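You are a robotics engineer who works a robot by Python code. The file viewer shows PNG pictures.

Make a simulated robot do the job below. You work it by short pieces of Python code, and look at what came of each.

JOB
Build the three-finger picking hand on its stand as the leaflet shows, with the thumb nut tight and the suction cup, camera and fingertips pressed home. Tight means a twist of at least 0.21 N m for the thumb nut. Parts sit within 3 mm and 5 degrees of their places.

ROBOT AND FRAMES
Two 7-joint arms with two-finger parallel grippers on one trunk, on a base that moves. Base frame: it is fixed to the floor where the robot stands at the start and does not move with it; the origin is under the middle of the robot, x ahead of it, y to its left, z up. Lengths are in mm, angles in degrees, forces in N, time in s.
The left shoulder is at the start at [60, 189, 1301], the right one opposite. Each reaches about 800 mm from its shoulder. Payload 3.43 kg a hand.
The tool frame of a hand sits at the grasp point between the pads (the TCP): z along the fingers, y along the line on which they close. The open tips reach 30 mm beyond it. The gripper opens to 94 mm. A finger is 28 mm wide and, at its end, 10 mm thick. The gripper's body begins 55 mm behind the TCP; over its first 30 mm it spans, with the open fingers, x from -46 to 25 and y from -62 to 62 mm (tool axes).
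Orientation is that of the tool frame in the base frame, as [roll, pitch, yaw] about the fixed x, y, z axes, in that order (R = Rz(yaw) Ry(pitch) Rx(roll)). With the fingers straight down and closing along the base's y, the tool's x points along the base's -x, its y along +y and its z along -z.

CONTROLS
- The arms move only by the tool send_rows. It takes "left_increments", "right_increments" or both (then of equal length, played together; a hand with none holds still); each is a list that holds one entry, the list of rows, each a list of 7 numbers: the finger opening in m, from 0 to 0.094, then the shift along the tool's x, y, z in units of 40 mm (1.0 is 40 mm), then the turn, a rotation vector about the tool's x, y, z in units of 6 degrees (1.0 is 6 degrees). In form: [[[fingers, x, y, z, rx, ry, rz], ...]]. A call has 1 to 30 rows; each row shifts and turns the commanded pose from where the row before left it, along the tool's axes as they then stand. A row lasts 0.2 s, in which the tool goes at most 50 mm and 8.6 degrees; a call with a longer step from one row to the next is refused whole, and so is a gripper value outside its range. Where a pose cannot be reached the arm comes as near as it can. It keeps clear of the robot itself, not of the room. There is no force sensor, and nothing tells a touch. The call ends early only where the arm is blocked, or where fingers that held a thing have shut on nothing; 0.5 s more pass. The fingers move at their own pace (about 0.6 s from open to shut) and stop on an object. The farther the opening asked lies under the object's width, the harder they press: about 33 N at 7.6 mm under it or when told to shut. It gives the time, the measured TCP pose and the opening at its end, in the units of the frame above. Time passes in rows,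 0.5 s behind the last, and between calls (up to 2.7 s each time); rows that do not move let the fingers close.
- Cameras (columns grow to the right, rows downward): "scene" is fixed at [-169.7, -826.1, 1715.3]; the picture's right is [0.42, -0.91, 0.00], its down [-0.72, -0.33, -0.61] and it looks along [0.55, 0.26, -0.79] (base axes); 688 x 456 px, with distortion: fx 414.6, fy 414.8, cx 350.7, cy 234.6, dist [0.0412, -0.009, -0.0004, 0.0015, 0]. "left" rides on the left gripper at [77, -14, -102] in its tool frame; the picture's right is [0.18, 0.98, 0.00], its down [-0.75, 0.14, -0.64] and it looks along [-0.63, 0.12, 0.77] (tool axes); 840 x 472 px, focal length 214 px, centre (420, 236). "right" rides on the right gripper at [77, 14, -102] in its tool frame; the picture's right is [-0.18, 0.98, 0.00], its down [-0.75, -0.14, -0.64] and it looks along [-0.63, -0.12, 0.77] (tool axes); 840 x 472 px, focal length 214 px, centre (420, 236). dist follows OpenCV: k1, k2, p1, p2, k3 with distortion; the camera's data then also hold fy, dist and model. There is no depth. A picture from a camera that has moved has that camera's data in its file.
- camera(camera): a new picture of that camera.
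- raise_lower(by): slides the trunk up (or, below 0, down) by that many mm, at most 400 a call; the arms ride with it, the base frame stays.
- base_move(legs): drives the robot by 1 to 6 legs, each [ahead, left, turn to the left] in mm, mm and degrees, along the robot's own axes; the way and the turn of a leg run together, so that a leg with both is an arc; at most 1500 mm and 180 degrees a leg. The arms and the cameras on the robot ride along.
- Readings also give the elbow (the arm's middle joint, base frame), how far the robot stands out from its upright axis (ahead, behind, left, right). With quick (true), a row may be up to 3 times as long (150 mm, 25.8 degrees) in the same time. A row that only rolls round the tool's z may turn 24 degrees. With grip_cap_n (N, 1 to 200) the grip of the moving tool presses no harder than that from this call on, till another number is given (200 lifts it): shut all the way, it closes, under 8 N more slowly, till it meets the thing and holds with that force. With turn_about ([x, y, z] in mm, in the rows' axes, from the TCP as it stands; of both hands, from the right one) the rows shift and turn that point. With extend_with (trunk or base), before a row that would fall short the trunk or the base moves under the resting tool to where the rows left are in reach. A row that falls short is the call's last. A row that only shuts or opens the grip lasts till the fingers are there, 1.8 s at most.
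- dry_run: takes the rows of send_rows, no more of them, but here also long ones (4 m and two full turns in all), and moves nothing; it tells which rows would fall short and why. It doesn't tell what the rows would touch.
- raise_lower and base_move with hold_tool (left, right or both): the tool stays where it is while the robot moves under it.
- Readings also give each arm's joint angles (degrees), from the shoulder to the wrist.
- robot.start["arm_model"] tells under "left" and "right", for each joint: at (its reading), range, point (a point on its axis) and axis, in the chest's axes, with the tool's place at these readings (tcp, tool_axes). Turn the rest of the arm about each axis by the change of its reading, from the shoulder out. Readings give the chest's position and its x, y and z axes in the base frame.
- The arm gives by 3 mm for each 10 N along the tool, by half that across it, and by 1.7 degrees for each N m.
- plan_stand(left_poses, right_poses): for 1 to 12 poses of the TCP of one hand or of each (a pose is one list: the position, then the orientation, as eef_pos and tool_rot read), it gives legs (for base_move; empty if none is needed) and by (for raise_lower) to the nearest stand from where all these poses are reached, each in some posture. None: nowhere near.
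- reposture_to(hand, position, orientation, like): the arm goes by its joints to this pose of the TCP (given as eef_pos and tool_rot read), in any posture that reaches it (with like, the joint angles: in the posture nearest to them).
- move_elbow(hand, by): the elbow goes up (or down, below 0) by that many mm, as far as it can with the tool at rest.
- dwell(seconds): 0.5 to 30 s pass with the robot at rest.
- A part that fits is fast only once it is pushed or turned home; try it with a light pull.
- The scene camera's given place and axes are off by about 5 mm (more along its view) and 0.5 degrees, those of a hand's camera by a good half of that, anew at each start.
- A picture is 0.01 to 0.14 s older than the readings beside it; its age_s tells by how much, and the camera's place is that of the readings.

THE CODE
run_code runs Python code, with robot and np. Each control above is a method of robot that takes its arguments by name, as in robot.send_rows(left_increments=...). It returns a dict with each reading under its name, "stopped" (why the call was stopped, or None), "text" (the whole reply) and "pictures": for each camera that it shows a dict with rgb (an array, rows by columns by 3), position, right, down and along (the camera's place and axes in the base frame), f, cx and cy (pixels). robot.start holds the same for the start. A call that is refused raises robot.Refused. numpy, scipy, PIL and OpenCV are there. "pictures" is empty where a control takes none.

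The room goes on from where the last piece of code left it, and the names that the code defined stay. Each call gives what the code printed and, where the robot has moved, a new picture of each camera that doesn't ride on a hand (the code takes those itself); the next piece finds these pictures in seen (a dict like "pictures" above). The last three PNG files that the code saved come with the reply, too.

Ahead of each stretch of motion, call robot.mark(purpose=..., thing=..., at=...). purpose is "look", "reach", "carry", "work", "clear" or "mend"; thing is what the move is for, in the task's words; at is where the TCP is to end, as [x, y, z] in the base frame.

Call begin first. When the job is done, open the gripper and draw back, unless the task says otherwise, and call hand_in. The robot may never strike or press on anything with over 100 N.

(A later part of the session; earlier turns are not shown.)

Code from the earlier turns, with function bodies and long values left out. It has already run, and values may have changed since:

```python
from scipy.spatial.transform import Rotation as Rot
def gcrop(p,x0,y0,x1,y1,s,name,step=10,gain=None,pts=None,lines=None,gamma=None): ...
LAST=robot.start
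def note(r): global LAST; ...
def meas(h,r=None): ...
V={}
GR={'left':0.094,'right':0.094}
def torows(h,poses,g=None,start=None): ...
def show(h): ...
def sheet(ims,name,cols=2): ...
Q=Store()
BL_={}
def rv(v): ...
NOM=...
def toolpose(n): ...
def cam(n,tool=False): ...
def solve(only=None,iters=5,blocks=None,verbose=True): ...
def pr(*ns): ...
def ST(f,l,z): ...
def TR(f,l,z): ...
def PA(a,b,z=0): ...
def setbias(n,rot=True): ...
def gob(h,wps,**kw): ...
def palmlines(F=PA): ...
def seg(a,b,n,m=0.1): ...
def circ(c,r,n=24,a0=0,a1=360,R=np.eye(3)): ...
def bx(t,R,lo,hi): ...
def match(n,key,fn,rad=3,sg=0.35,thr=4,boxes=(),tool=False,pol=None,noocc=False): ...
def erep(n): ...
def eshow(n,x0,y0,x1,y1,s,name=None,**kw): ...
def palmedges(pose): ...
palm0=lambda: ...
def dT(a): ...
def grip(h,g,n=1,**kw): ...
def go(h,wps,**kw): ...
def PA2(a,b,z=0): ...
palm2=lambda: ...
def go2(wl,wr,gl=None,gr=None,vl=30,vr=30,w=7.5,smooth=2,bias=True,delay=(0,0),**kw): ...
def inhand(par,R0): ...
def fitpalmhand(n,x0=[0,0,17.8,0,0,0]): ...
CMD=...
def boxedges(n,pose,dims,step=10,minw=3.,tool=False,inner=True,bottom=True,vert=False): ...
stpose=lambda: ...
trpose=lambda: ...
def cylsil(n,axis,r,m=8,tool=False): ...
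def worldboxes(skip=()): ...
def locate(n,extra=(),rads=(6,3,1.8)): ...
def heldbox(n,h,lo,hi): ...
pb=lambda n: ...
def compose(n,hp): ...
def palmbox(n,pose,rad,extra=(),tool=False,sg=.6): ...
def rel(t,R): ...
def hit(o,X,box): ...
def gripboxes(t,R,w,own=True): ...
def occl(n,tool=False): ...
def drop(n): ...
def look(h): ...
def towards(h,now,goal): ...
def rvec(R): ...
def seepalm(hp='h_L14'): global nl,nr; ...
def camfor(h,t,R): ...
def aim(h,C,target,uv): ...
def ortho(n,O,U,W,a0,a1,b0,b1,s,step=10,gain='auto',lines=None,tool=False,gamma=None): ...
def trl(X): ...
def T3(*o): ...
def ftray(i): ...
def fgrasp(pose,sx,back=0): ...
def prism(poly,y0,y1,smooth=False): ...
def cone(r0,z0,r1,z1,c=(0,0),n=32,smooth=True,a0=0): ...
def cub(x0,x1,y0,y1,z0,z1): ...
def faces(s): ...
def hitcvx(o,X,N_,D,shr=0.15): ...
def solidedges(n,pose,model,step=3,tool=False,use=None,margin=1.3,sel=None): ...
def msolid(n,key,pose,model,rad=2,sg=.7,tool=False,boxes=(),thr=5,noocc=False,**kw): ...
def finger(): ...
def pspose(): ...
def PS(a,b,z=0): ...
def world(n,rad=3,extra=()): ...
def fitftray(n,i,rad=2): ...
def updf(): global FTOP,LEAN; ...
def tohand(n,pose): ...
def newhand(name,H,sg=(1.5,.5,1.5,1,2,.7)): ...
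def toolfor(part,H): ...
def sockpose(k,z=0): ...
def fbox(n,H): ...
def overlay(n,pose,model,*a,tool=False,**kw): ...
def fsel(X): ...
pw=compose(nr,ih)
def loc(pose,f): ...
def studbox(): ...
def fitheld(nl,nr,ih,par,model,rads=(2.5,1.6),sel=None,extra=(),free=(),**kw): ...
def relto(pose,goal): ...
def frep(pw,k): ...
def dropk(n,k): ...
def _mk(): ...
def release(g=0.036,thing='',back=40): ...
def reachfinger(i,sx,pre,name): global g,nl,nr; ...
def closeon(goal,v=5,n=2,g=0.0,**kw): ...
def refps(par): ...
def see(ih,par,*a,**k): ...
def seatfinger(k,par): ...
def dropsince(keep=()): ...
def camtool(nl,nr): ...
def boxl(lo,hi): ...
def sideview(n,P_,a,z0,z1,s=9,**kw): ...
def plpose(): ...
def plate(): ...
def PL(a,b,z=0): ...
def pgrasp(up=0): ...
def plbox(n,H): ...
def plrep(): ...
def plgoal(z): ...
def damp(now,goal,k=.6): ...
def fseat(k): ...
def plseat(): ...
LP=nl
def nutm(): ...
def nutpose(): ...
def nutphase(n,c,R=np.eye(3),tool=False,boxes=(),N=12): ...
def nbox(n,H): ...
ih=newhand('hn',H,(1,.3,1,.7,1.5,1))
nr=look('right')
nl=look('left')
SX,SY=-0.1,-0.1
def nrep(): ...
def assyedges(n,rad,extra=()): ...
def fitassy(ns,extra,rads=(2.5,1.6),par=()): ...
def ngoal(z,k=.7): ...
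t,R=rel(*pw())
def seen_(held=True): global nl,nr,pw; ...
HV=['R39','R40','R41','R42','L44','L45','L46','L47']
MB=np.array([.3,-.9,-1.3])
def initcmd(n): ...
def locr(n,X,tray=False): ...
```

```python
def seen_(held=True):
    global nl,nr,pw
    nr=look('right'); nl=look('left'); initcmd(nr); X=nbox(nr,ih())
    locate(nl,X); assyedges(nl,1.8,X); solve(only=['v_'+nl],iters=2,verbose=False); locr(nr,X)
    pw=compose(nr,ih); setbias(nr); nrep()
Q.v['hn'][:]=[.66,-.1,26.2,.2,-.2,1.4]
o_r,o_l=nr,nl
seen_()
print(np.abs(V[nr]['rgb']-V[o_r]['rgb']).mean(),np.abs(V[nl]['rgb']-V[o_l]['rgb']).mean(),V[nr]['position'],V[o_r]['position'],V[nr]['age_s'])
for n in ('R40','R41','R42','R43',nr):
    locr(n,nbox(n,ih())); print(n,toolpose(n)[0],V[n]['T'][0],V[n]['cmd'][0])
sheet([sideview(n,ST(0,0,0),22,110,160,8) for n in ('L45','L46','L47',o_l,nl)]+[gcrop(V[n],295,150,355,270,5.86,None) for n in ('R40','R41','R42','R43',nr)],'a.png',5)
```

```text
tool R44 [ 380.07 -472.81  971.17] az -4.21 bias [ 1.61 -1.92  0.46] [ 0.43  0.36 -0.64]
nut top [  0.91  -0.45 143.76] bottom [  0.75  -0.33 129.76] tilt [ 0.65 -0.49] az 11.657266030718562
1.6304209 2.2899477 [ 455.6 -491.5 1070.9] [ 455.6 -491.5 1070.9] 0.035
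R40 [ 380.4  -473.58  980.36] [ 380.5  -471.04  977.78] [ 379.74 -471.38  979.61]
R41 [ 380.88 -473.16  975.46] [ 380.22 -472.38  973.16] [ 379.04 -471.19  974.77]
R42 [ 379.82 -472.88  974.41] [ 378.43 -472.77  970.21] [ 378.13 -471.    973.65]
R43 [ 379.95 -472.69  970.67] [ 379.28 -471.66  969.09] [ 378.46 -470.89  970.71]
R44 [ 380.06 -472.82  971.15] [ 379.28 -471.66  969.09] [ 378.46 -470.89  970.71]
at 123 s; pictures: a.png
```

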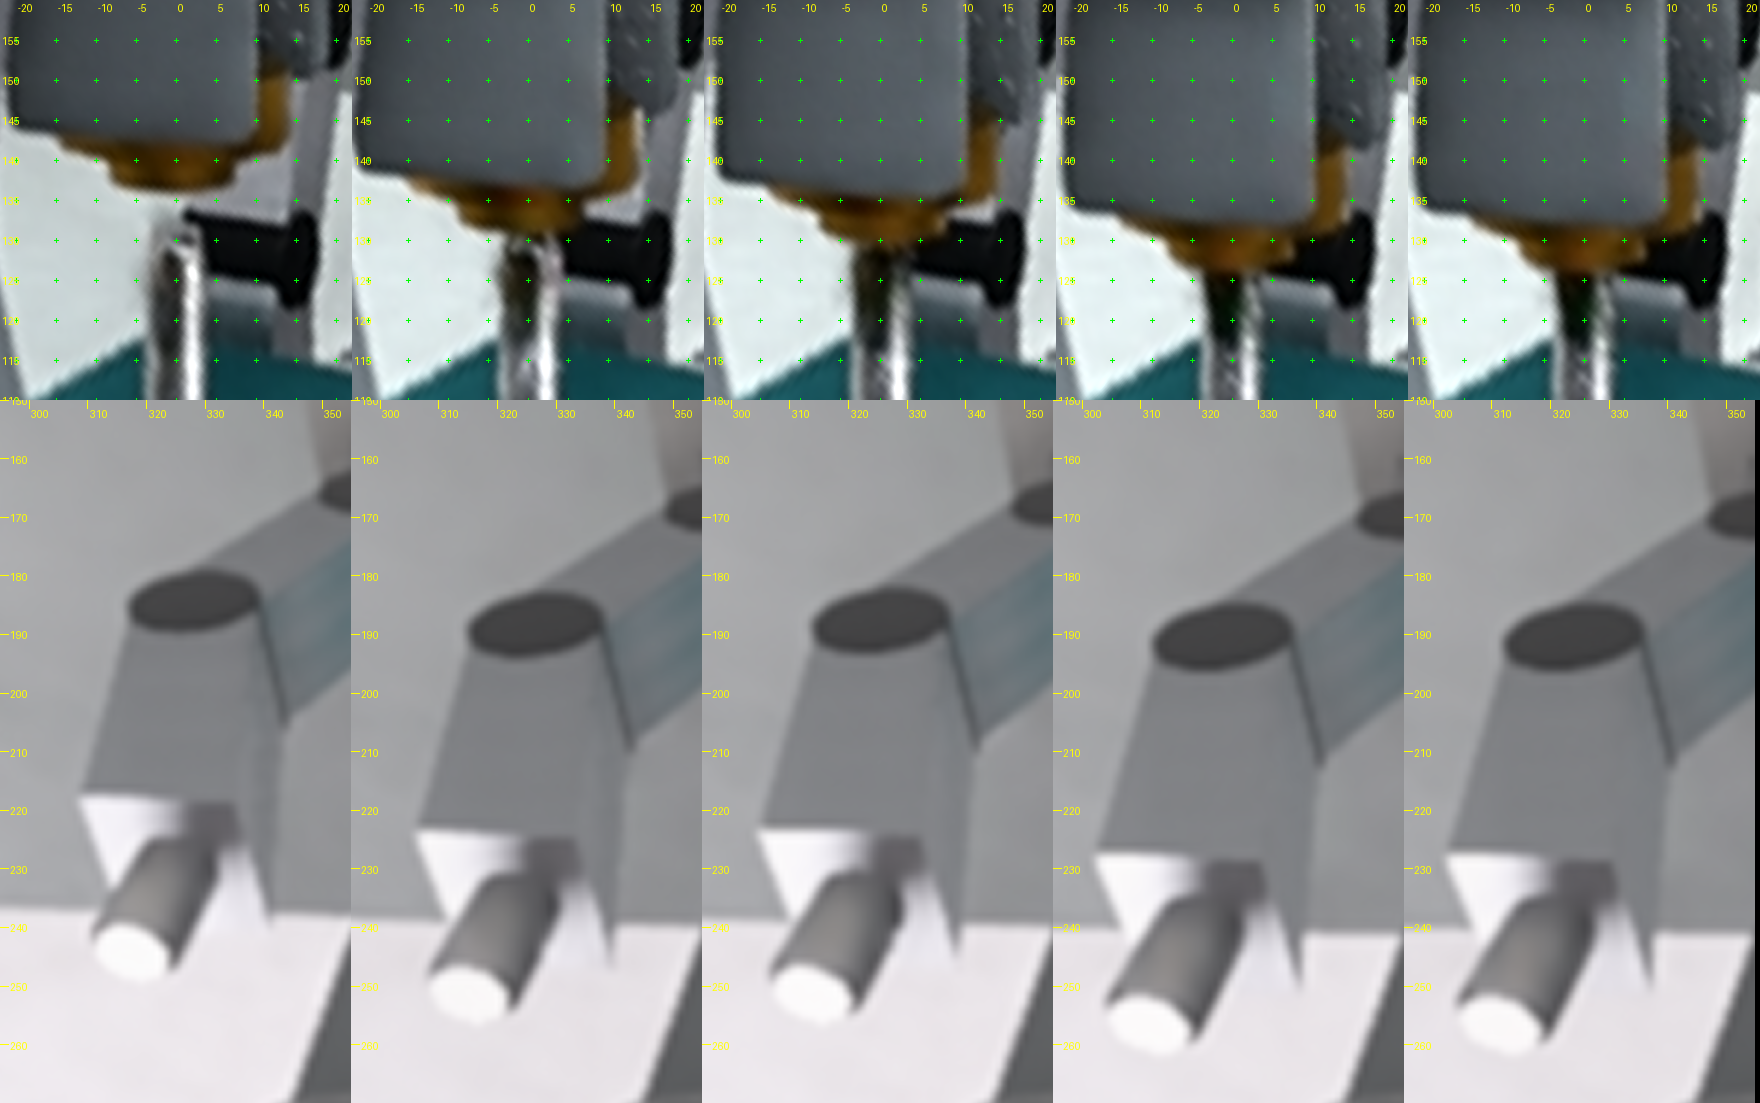

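```python
_gb=gripboxes
def gripboxes(t,R,w,own=True):
    if own: return _gb(t,R,w,True)
    w=w/2; B=[]
    for s in (1,-1):
        for lo,hi in (([-15,w-.5,0],[15,w+11.5,31]),([-15,w-2.7,-55],[15,w+18,11])):
            lo=list(lo); hi=list(hi)
            if s<0: lo[1],hi[1]=-hi[1],-lo[1]
            B.append(bx(t,R,lo,hi))
    return B+[bx(t,R,[-26,-48,-90],[26,48,-53]),bx(t,R,[-48,-22,-90],[0,22,-56]),bx(t,R,[-50,-56,-400],[42,56,-76]),bx(t,R,[55,-5,-135],[105,35,-88])]
def occl(n,tool=False):
    p=V[n]; rd=p['rd']; B=[] if p['cam']=='scene' else [(p['cam'],cam(n,tool))]
    if tool: return B+gripboxes(np.zeros(3),np.eye(3),rd[p['cam']+'_gripper_width'])
    for h in NOM:
        t,R=toolpose(n) if h==p['cam'] else (toolpose(p['mate']) if 'mate' in p else meas(h,rd))
        B+=gripboxes(t,R,rd[h+'_gripper_width'],h==p['cam'])
    return B
prs=[('L45','R40'),('L46','R41'),('L47','R42'),('L49','R44')]; drop('L48'); drop('R43')
Q.s['hn'][:]=[.3,.1,.3,.3,.7,2]
for l_,r_ in prs: V[l_]['mate']=r_; initcmd(r_)
ns=[x for p in prs for x in p]+[LP,'R39','L44']
for rad in (3,2.5,2,1.6,1.6):
    for l_,r_ in prs:
        X=nbox(r_,ih())
        for n in (l_,r_): world(n,rad,X); assyedges(n,rad,X)
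        dropk(r_,'tray')
        msolid(r_,'held',ih,nutm,min(rad,2),sg=1.,tool=True,step=2,margin=.8); msolid(l_,'held',compose(r_,ih),nutm,rad,sg=.5,step=2,margin=.8,thr=4)
    solve(only=['fsA','fsB','fsC','ps','hn','nm','fj','fd']+['v_'+n for n in ns],iters=2,verbose=False,blocks=lambda k:k[1] in ns or k[2] in ('f0','f1','f2') or (k[2]=='held' and k[1] in ('L20','R13')))
pr('fsA','fsB','fsC','ps','hn','nm','fj','fd')
for l_,r_ in prs:
    pw=compose(r_,ih); print(r_,toolpose(r_)[0]-V[r_]['cmd'][0],rel(*pw())[0])
erep(nr); erep(nl)
def seen_():
    global nl,nr,pw
    nr=look('right'); nl=look('left'); V[nl]['mate']=nr; initcmd(nr); X=nbox(nr,ih()); pw=compose(nr,ih)
    locate(nl,X); assyedges(nl,1.8,X); solve(only=['v_'+nl],iters=2,verbose=False); locr(nr,X)
    setbias(nr); nrep(); erep(nr)
go('right',[ngoal(137,.5)],v=2.5); seen_()
sheet([eshow(nr,280,60,560,280,3.5),sideview(nl,ST(0,0,0),22,100,150,14,lines=list(solidedges(nl,pw,nutm,step=1.5,margin=.5)()))],'a.png')
```

```text
fsA [0.63, 0.19, -0.17, -0.01, -0.94, 0.22] +- [0.11, 0.08, 0.12, 0.09, 0.1, 0.17]
fsB [0.05, 0.09, -0.06, -0.37, 0.21, -0.13] +- [0.22, 0.1, 0.1, 0.11, 0.22, 0.19]
fsC [0.65, -0.3, -0.17, 0.08, -0.86, -0.23] +- [0.12, 0.09, 0.09, 0.1, 0.11, 0.18]
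ps [-0.33, -0.52, 95.06, 0.04, -0.07, -0.58] +- [0.06, 0.1, 0.09, 0.06, 0.07, 0.05]
hn [0.59, -0.04, 26.36, -0.01, 0.58, -1.91] +- [0.07, 0.04, 0.12, 0.23, 0.21, 0.34]
nm [15.1, 8.55, 4.12, 7.89, 13.71] +- [0.03, 0.09, 0.06, 0.08, 0.09]
fj [0.65, 19.02, 14.0, 51.73, 7.33, 8.41] +- [0.06, 0.07, 0.05, 0.06, 0.03, 0.02]
fd [5.61, 89.87, 7.01, 6.98, 14.19, 8.17] +- [0.05, 0.06, 0.03, 0.04, 0.04, 0.02]
R40 [ 0.16 -1.21 -0.66] [  0.76  -0.46 151.38]
R41 [ 1.32 -1.01 -0.64] [  1.07   0.02 146.56]
R42 [ 0.87 -0.99 -0.99] [ -0.23  -0.11 145.1 ]
R44 [ 1.03 -1.02 -0.96] [  0.16   0.07 142.18]
R44 {'stand': (24, 0.31), 'pbox': (34, 0.27), 'fsA': (194, 0.4), 'fsB': (12, 0.28), 'fsC': (172, 0.41), 'held': (154, 0.28)}
L49 {'stand': (54, 0.18), 'tray': (15, 0.23), 'pbox': (49, 0.49), 'lbox': (21, 0.32), 'palm': (14, 0.21), 'fsA': (16, 0.36), 'fsB': (195, 0.41), 'fsC': (169, 0.38), 'held': (80, 0.52)}
right t 124.4 meas [ 382.1 -472.3  963.6] [-180.0, 0.1, -3.9] err [ 3.8 -1.4 -1.9] [ 0.01  0.15 -0.33] w 29.0 J [-29.6, 23.8, 46.9, 80.4, 0.2, 28.9, -163.1] chest z 1222.7
tool R45 [ 379.72 -472.18  964.65] az -4.01 bias [ 1.45 -1.25 -0.88] [ 0.12  0.14 -0.44]
nut top [  0.48  -0.12 137.08] bottom [  0.59  -0.07 123.08] tilt [-0.46 -0.2 ] az 11.857236021337187
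R45 {'stand': (24, 0.23), 'pbox': (36, 0.32), 'fsA': (192, 0.44), 'fsB': (8, 0.29), 'fsC': (175, 0.44)}
at 124 s; pictures: scene, a.png
```

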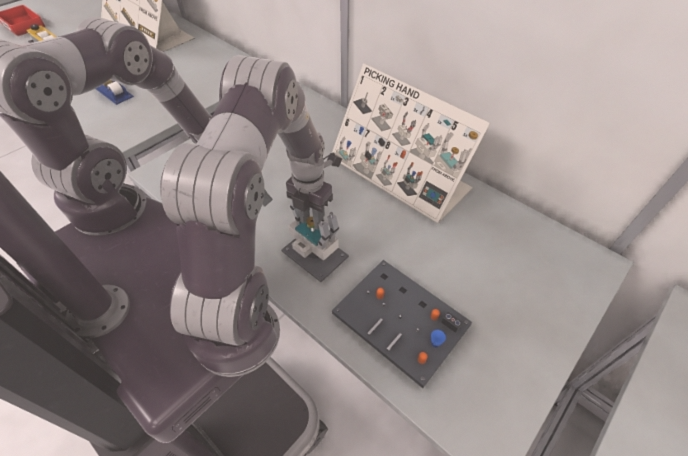

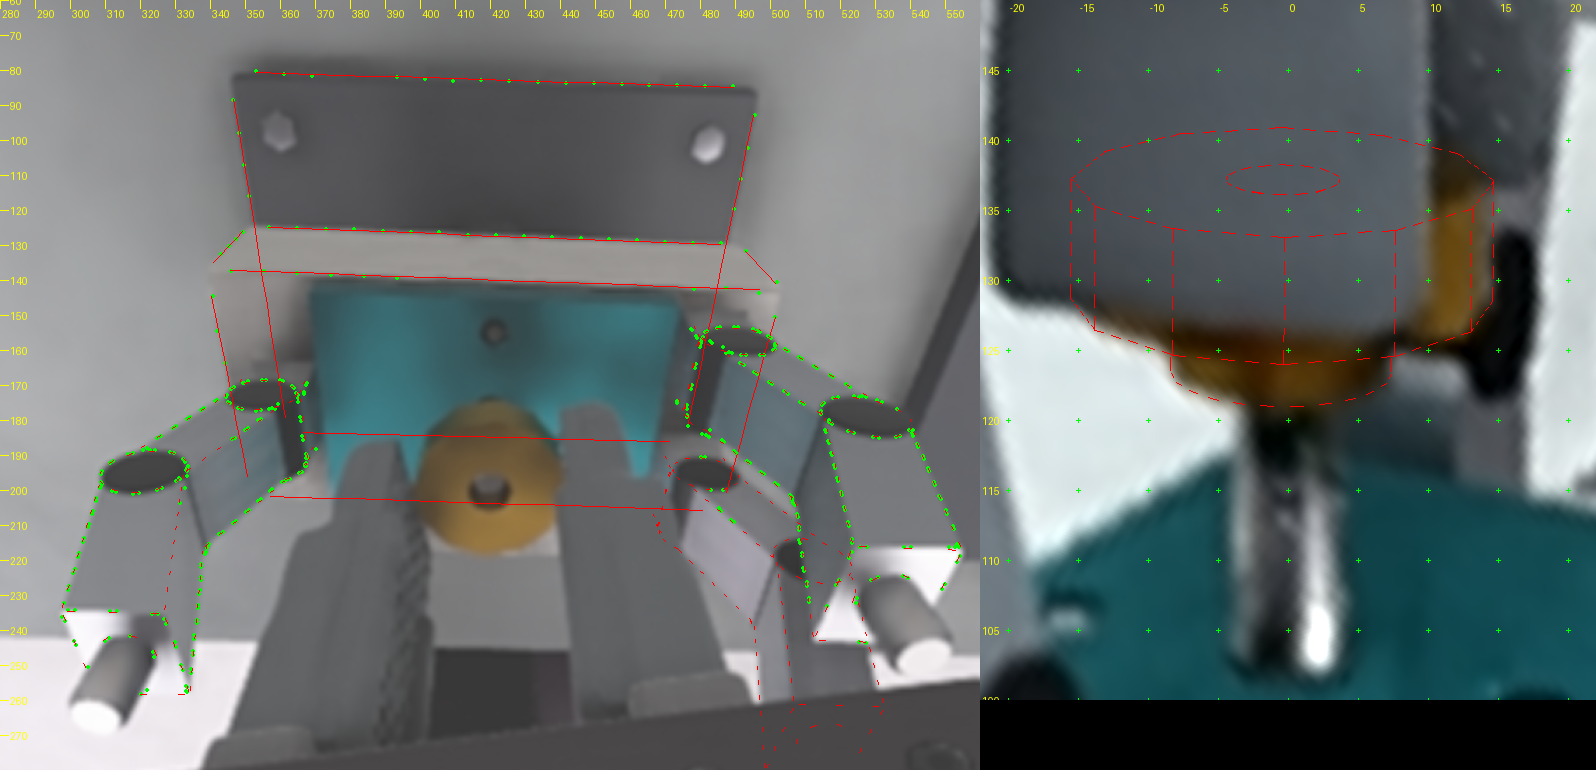

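```python
import inspect
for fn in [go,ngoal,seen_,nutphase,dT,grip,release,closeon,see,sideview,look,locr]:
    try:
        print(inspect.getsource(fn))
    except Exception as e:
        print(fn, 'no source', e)
print({k:v for k,v in LAST.items() if k not in ('pictures','text')})
print(LAST['text'])
```

```text
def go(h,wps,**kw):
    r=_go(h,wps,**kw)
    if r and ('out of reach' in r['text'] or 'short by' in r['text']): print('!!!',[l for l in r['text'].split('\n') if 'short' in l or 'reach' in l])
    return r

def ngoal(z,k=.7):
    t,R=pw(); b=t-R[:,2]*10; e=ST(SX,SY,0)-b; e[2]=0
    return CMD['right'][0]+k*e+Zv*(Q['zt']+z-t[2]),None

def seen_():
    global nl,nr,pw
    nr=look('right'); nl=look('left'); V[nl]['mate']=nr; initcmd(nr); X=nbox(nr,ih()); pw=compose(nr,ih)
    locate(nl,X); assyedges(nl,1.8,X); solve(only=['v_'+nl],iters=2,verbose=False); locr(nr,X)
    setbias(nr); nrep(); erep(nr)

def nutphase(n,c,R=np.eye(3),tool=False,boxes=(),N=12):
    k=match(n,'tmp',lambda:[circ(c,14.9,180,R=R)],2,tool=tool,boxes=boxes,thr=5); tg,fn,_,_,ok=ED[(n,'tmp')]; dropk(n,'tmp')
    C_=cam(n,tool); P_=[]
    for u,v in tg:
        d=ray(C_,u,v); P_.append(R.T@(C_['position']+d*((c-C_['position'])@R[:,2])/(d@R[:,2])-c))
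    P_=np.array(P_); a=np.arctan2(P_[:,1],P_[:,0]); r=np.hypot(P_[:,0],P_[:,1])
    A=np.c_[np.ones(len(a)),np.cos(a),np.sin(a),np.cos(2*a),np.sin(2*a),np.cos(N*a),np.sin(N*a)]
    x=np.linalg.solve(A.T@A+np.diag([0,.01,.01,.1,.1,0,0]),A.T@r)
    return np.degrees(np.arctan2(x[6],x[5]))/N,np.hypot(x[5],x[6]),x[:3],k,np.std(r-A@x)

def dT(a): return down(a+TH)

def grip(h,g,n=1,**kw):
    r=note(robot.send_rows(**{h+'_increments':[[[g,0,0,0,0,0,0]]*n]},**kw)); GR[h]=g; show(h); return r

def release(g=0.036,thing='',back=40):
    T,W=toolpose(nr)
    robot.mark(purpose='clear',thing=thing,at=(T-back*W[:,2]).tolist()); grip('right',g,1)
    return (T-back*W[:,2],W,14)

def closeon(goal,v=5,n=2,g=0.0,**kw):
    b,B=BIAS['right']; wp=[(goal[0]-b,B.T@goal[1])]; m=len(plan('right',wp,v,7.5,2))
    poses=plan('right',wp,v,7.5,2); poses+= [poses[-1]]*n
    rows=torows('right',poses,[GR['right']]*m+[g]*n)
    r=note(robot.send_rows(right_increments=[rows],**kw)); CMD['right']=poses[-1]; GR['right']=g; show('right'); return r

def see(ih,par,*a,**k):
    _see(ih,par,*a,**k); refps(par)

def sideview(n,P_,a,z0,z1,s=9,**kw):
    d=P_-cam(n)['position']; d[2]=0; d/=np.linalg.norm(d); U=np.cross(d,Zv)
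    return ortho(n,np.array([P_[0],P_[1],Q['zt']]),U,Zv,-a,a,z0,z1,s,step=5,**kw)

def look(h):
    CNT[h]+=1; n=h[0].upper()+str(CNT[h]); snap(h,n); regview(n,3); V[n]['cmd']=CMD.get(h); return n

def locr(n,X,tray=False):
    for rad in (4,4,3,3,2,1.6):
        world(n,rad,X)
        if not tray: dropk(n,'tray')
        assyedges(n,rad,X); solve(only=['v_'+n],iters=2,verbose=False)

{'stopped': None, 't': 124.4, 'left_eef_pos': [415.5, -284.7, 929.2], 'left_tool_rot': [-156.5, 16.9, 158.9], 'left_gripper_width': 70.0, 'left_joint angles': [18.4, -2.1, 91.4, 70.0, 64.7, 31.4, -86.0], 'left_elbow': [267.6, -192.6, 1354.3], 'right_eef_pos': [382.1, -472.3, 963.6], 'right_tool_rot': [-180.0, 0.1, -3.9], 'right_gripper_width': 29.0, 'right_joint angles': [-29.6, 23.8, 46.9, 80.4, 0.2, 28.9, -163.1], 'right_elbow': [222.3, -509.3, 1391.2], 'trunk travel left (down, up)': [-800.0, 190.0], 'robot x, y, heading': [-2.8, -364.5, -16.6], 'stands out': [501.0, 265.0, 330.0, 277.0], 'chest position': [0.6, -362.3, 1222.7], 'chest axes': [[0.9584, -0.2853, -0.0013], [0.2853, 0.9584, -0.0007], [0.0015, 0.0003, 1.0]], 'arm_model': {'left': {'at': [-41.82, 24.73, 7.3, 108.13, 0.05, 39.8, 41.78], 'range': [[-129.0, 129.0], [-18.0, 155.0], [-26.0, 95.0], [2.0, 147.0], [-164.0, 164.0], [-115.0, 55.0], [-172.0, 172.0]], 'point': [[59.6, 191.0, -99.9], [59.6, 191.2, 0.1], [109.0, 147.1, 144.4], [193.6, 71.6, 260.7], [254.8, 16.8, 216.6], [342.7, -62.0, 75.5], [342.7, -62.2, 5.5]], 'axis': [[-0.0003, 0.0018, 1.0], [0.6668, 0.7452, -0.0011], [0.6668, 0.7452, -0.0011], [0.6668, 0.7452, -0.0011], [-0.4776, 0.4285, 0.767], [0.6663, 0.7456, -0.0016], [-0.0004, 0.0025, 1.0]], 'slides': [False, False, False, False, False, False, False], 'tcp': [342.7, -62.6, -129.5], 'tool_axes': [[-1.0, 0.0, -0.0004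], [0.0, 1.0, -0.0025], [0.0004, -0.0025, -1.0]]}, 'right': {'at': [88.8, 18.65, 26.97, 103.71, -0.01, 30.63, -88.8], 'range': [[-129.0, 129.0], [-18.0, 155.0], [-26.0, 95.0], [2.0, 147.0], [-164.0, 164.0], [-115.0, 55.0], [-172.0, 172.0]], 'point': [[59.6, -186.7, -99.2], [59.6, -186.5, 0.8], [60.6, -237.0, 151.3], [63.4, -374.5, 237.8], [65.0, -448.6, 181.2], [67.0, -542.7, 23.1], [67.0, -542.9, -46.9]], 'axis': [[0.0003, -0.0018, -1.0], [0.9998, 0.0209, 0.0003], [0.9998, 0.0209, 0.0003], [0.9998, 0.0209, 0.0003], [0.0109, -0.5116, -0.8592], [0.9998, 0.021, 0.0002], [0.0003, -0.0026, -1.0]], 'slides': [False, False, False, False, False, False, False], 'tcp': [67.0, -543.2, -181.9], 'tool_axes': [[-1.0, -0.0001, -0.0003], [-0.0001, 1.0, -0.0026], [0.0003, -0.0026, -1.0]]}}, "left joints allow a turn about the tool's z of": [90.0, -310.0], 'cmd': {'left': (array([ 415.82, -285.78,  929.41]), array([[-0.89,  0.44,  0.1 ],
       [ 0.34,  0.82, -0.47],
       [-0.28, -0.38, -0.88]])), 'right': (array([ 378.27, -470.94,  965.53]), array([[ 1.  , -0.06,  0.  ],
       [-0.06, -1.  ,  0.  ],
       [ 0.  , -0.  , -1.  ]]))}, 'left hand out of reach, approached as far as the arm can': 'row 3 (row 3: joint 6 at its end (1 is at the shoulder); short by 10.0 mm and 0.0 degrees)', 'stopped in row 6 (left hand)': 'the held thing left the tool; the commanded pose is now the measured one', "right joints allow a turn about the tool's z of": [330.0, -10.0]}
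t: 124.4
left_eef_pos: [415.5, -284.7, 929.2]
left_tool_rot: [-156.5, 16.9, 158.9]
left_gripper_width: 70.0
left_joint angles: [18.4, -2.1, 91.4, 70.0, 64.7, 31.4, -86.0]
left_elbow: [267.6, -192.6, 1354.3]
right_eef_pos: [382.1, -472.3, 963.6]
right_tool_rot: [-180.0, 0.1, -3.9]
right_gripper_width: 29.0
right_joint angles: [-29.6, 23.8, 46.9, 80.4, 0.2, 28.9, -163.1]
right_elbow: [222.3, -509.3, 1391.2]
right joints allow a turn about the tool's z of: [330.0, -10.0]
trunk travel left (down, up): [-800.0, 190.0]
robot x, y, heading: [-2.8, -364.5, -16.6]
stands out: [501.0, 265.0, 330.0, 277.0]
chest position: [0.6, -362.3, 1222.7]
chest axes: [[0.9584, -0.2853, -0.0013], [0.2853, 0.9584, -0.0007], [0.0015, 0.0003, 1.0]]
at 124 s; pictures: none, as the robot has not moved
```

```python
from PIL import Image
Image.fromarray(cam(nl)['rgb']).resize((1680,944),Image.LANCZOS).save('l.png')
Image.fromarray(cam(nr)['rgb']).resize((1680,944),Image.LANCZOS).save('r.png')
im=sideview(nl,ST(0,0,0),45,80,210,s=7,name='sv.png')
```

```text
Traceback (most recent call last):
  File "code78", line 2, in <module>
    Image.fromarray(cam(nl)['rgb']).resize((1680,944),Image.LANCZOS).save('l.png')
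    ~~~~~~~~~~~~~~~^^^^^^^^^^^^^^^^
TypeError: Cannot handle this data type: (1, 1, 3), <f4
at 124 s; pictures: none, as the robot has not moved
```

```python
def full(n,name,s=2):
    a=np.clip(cam(n)['rgb'],0,255).astype(np.uint8); Image.fromarray(a).resize((int(a.shape[1]*s),int(a.shape[0]*s)),Image.LANCZOS).save(name)
full(nl,'l.png'); full(nr,'r.png')
sideview(nl,ST(0,0,0),45,80,210,s=7).save('sv.png')
```

```text
at 124 s; pictures: l.png, r.png, sv.png
```

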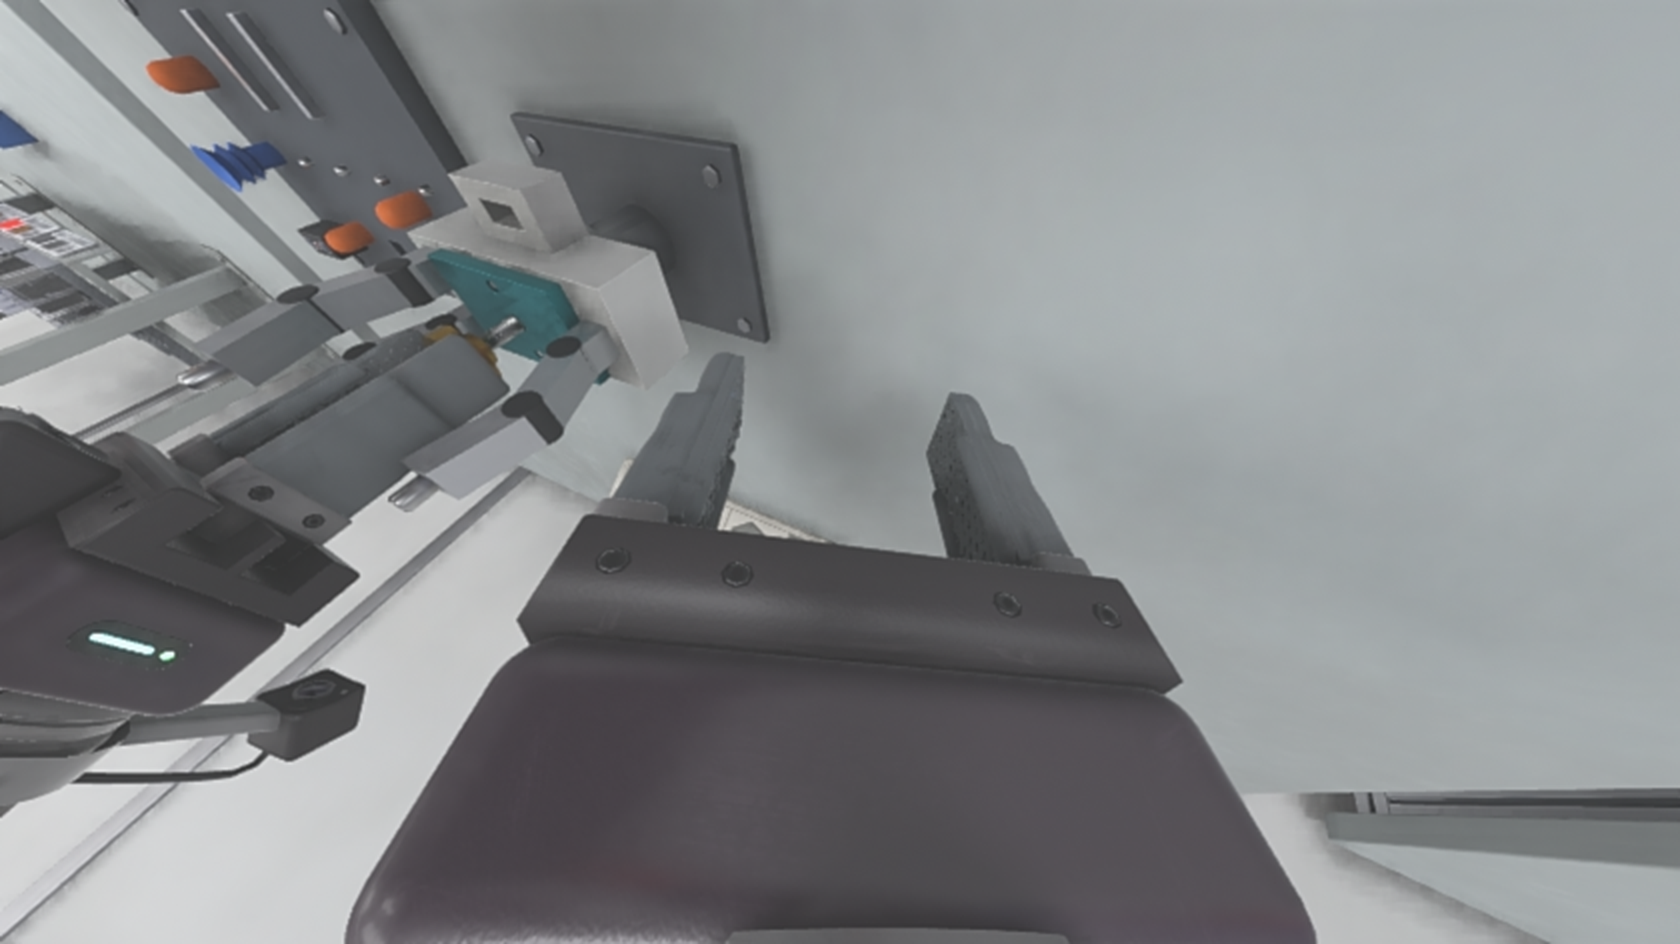

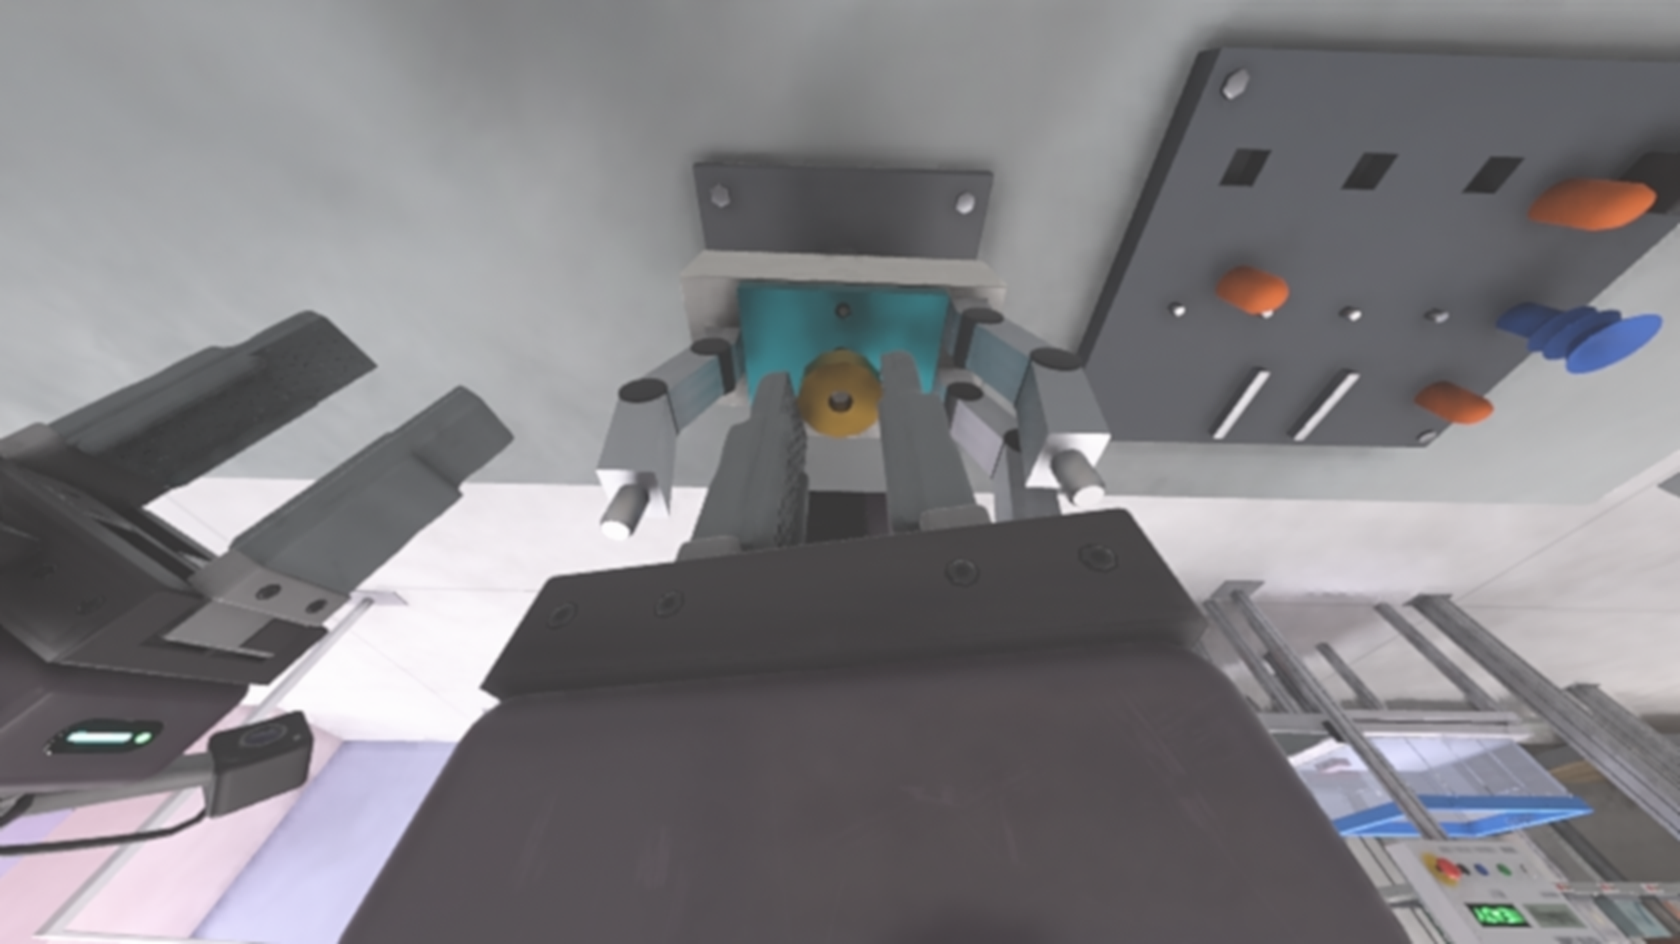

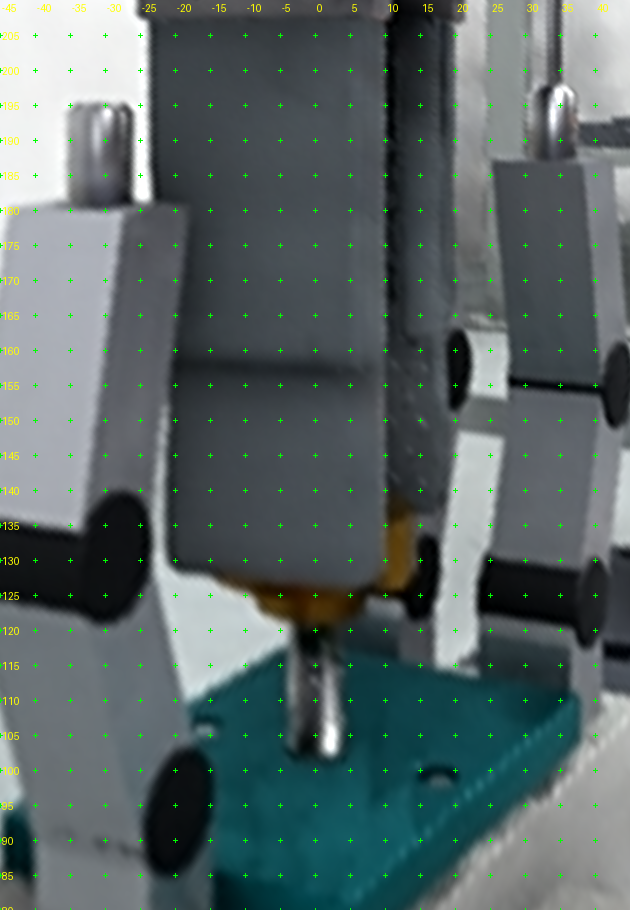

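```python
robot.mark(purpose='carry',thing='thumb nut',at=ST(0,0,149).tolist())
go('right',[ngoal(131,.5)],v=3); seen_()
a=sideview(nl,ST(0,0,0),35,90,160,s=9); b=gcrop(cam(nr),370,140,470,230,7,None)
sheet([a,b],'sv.png')
```

```text
right t 125.6 meas [ 380.8 -471.5  956.8] [-180.0, 0.1, -3.9] err [ 2.9 -0.6 -2.6] [ 0.01  0.15 -0.33] w 29.0 J [-29.7, 24.7, 47.2, 80.0, 0.2, 28.2, -163.1] chest z 1222.7
tool R46 [ 379.32 -471.87  958.43] az -4.01 bias [ 1.37 -1.02 -1.02] [ 0.1   0.13 -0.44]
nut top [  0.02   0.06 130.86] bottom [  0.13   0.1  116.86] tilt [-0.47 -0.19] az 11.861537739265358
R46 {'stand': (24, 0.32), 'pbox': (34, 0.33), 'lbox': (2, 0.06), 'fsA': (190, 0.44), 'fsB': (10, 0.29), 'fsC': (170, 0.4)}
at 126 s; pictures: scene, sv.png
```

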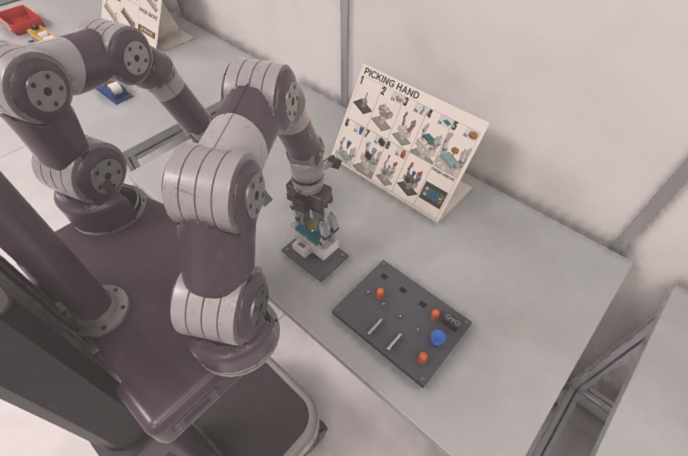

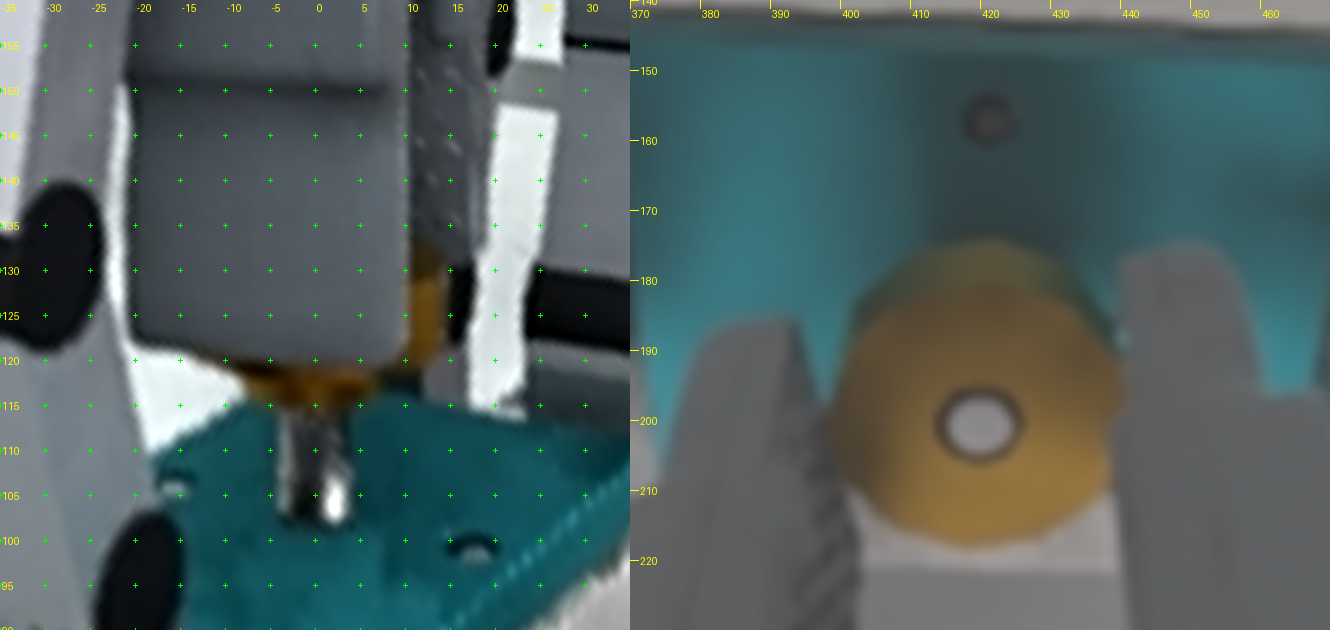

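```python
robot.mark(purpose='carry',thing='thumb nut',at=ST(0,0,149).tolist())
go('right',[ngoal(124,.5)],v=3); seen_()
a=sideview(nl,ST(0,0,0),35,90,160,s=9); b=gcrop(cam(nr),370,140,470,230,7,None)
sheet([a,b],'sv.png')
```

```text
right t 126.6 meas [ 378.3 -471.7  951.9] [-179.9, 0.1, -3.9] err [ 0.5 -0.8 -0.7] [ 0.11  0.14 -0.33] w 29.0 J [-29.7, 25.6, 47.5, 79.5, 0.2, 27.4, -163.0] chest z 1222.7
tool R47 [ 379.01 -471.59  951.8 ] az -4.01 bias [ 1.19 -0.67 -0.78] [ 0.1   0.1  -0.44]
nut top [ -0.34   0.25 124.24] bottom [ -0.22   0.3  110.24] tilt [-0.5 -0.2] az 11.856946011773818
R47 {'stand': (24, 0.28), 'pbox': (29, 0.33), 'lbox': (3, 0.14), 'fsA': (179, 0.44), 'fsB': (10, 0.31), 'fsC': (155, 0.4)}
at 127 s; pictures: scene, sv.png
```

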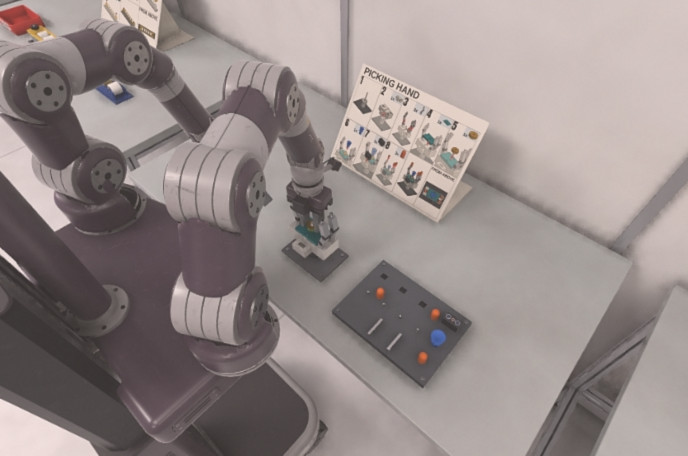

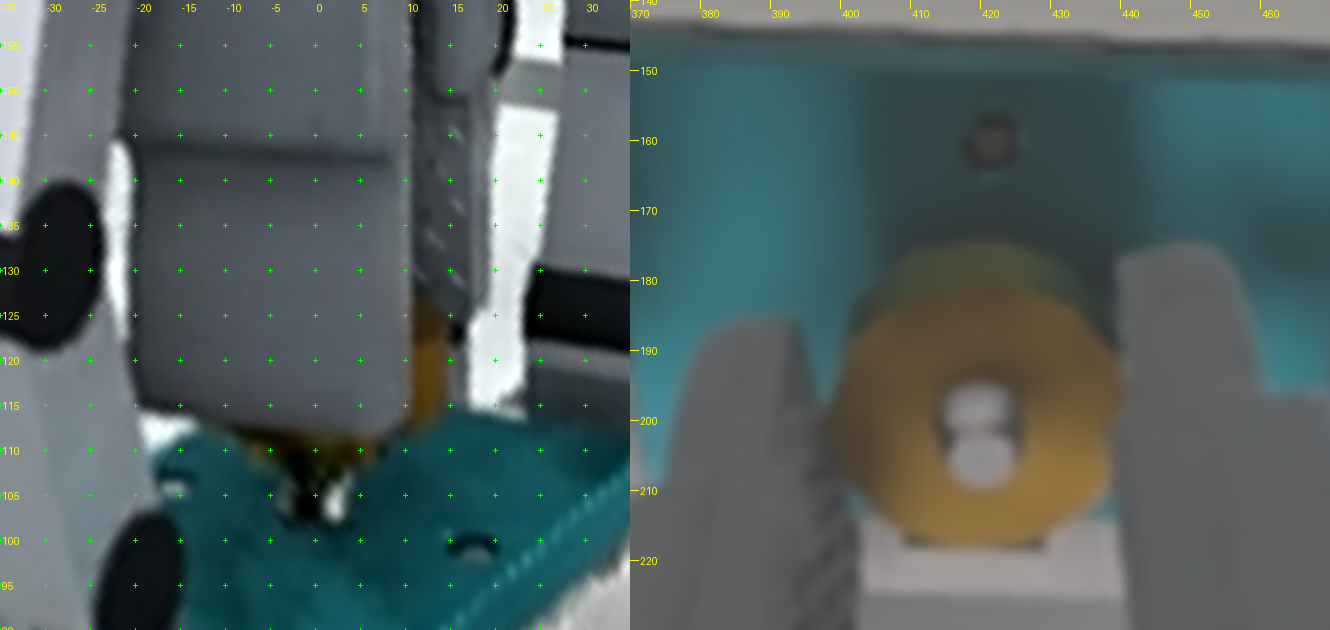

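```python
robot.mark(purpose='carry',thing='thumb nut',at=ST(0,0,145).tolist())
go('right',[ngoal(118.6,.5)],v=2.5); seen_()
a=sideview(nl,ST(0,0,0),35,90,160,s=9); b=gcrop(cam(nr),370,140,470,230,7,None)
sheet([a,b],'sv.png'); full(nl,'l.png')
```

```text
right t 127.6 meas [ 379.6 -471.8  949.3] [-180.0, 0.0, -3.9] err [ 1.8 -0.7  2.3] [ 0.    0.05 -0.33] w 28.9 J [-29.7, 26.2, 47.5, 79.1, 0.0, 27.2, -163.0] chest z 1225.3
tool R48 [ 379.05 -472.02  949.35] az -4.03 bias [ 1.21 -0.89  2.4 ] [ 0.05  0.05 -0.46]
nut top [ -0.16  -0.16 121.78] bottom [ -0.02  -0.12 107.79] tilt [-0.56 -0.16] az 11.844403123700282
R48 {'stand': (26, 0.28), 'pbox': (31, 0.33), 'lbox': (5, 0.15), 'fsA': (175, 0.44), 'fsB': (10, 0.27), 'fsC': (151, 0.42), 'palm': (1, 0.14)}
at 128 s; pictures: scene, sv.png, l.png
```

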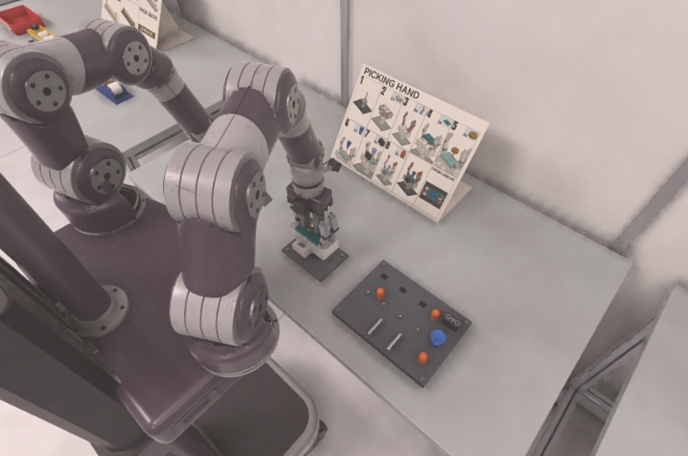

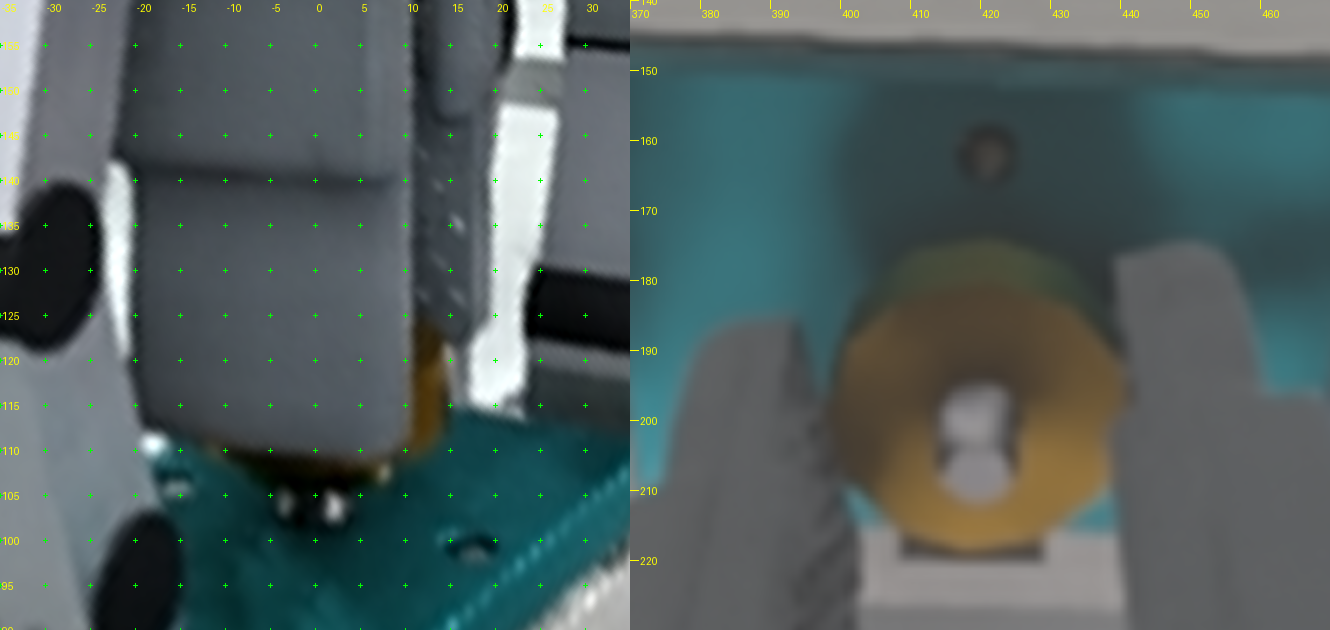

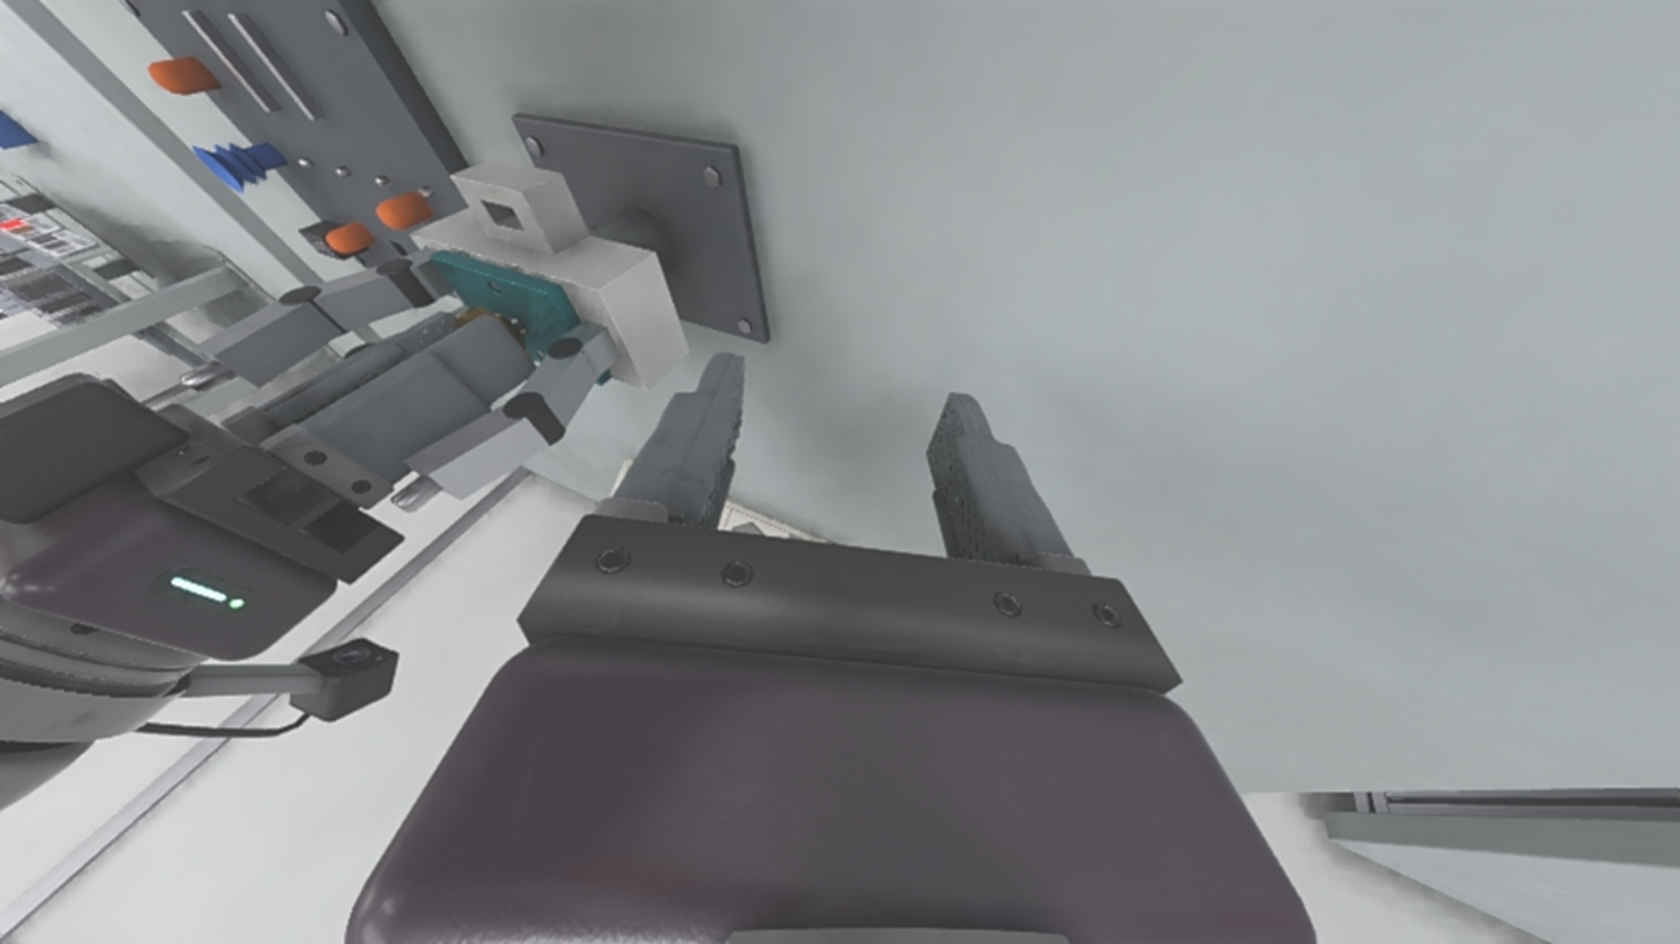

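```python
def screw(deg,dz=0,ecc=(0.9,0),w=8.0,dxy=(0,0),**kw):
    p,R=CMD['right']; e=np.array([ecc[0],ecc[1],0.]); c=p+R@e; n=int(np.ceil(abs(deg)/w)); poses=[]
    for i in range(1,n+1):
        Ri=R@Rot.from_euler('z',deg*i/n,degrees=True).as_matrix(); poses.append((c-Ri@e+np.array([dxy[0],dxy[1],dz])*i/n,Ri))
    rows=torows('right',poses,kw.pop('g',None)); assert len(rows)<=30
    r=note(robot.send_rows(right_increments=[rows],**kw)); CMD['right']=poses[-1]; GR['right']=rows[-1][0]; LAST['cmd']=dict(CMD); show('right')
    if r.get('stopped'): print(r['text'])
    return r
robot.mark(purpose='work',thing='thumb nut',at=ST(0,0,144).tolist())
screw(162,0.0); seen_()
a=sideview(nl,ST(0,0,0),35,90,160,s=9); b=gcrop(cam(nr),370,140,470,230,7,None)
sheet([a,b],'sv.png'); full(nl,'l.png')
```

```text
right t 132.1 meas [ 380.6 -471.1  949. ] [-179.8, 0.0, -165.8] err [ 1.  -0.1  2. ] [-0.19  0.   -0.23] w 29.0 J [-29.8, 27.0, 46.2, 79.8, -0.4, 26.9, -0.8] chest z 1225.1
tool R49 [ 380.51 -471.58  948.9 ] az -165.56 bias [ 0.89 -0.63  1.94] [-0.09 -0.13  0.01]
nut top [  0.17   0.12 121.33] bottom [  0.09   0.03 107.33] tilt [0.31 0.33] az 210.31349857405067
R49 {'stand': (26, 0.19), 'pbox': (33, 0.67), 'lbox': (20, 0.55), 'palm': (14, 0.27), 'fsA': (65, 0.47), 'fsB': (184, 0.52), 'fsC': (46, 0.27)}
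at 132 s; pictures: scene, sv.png, l.png
```

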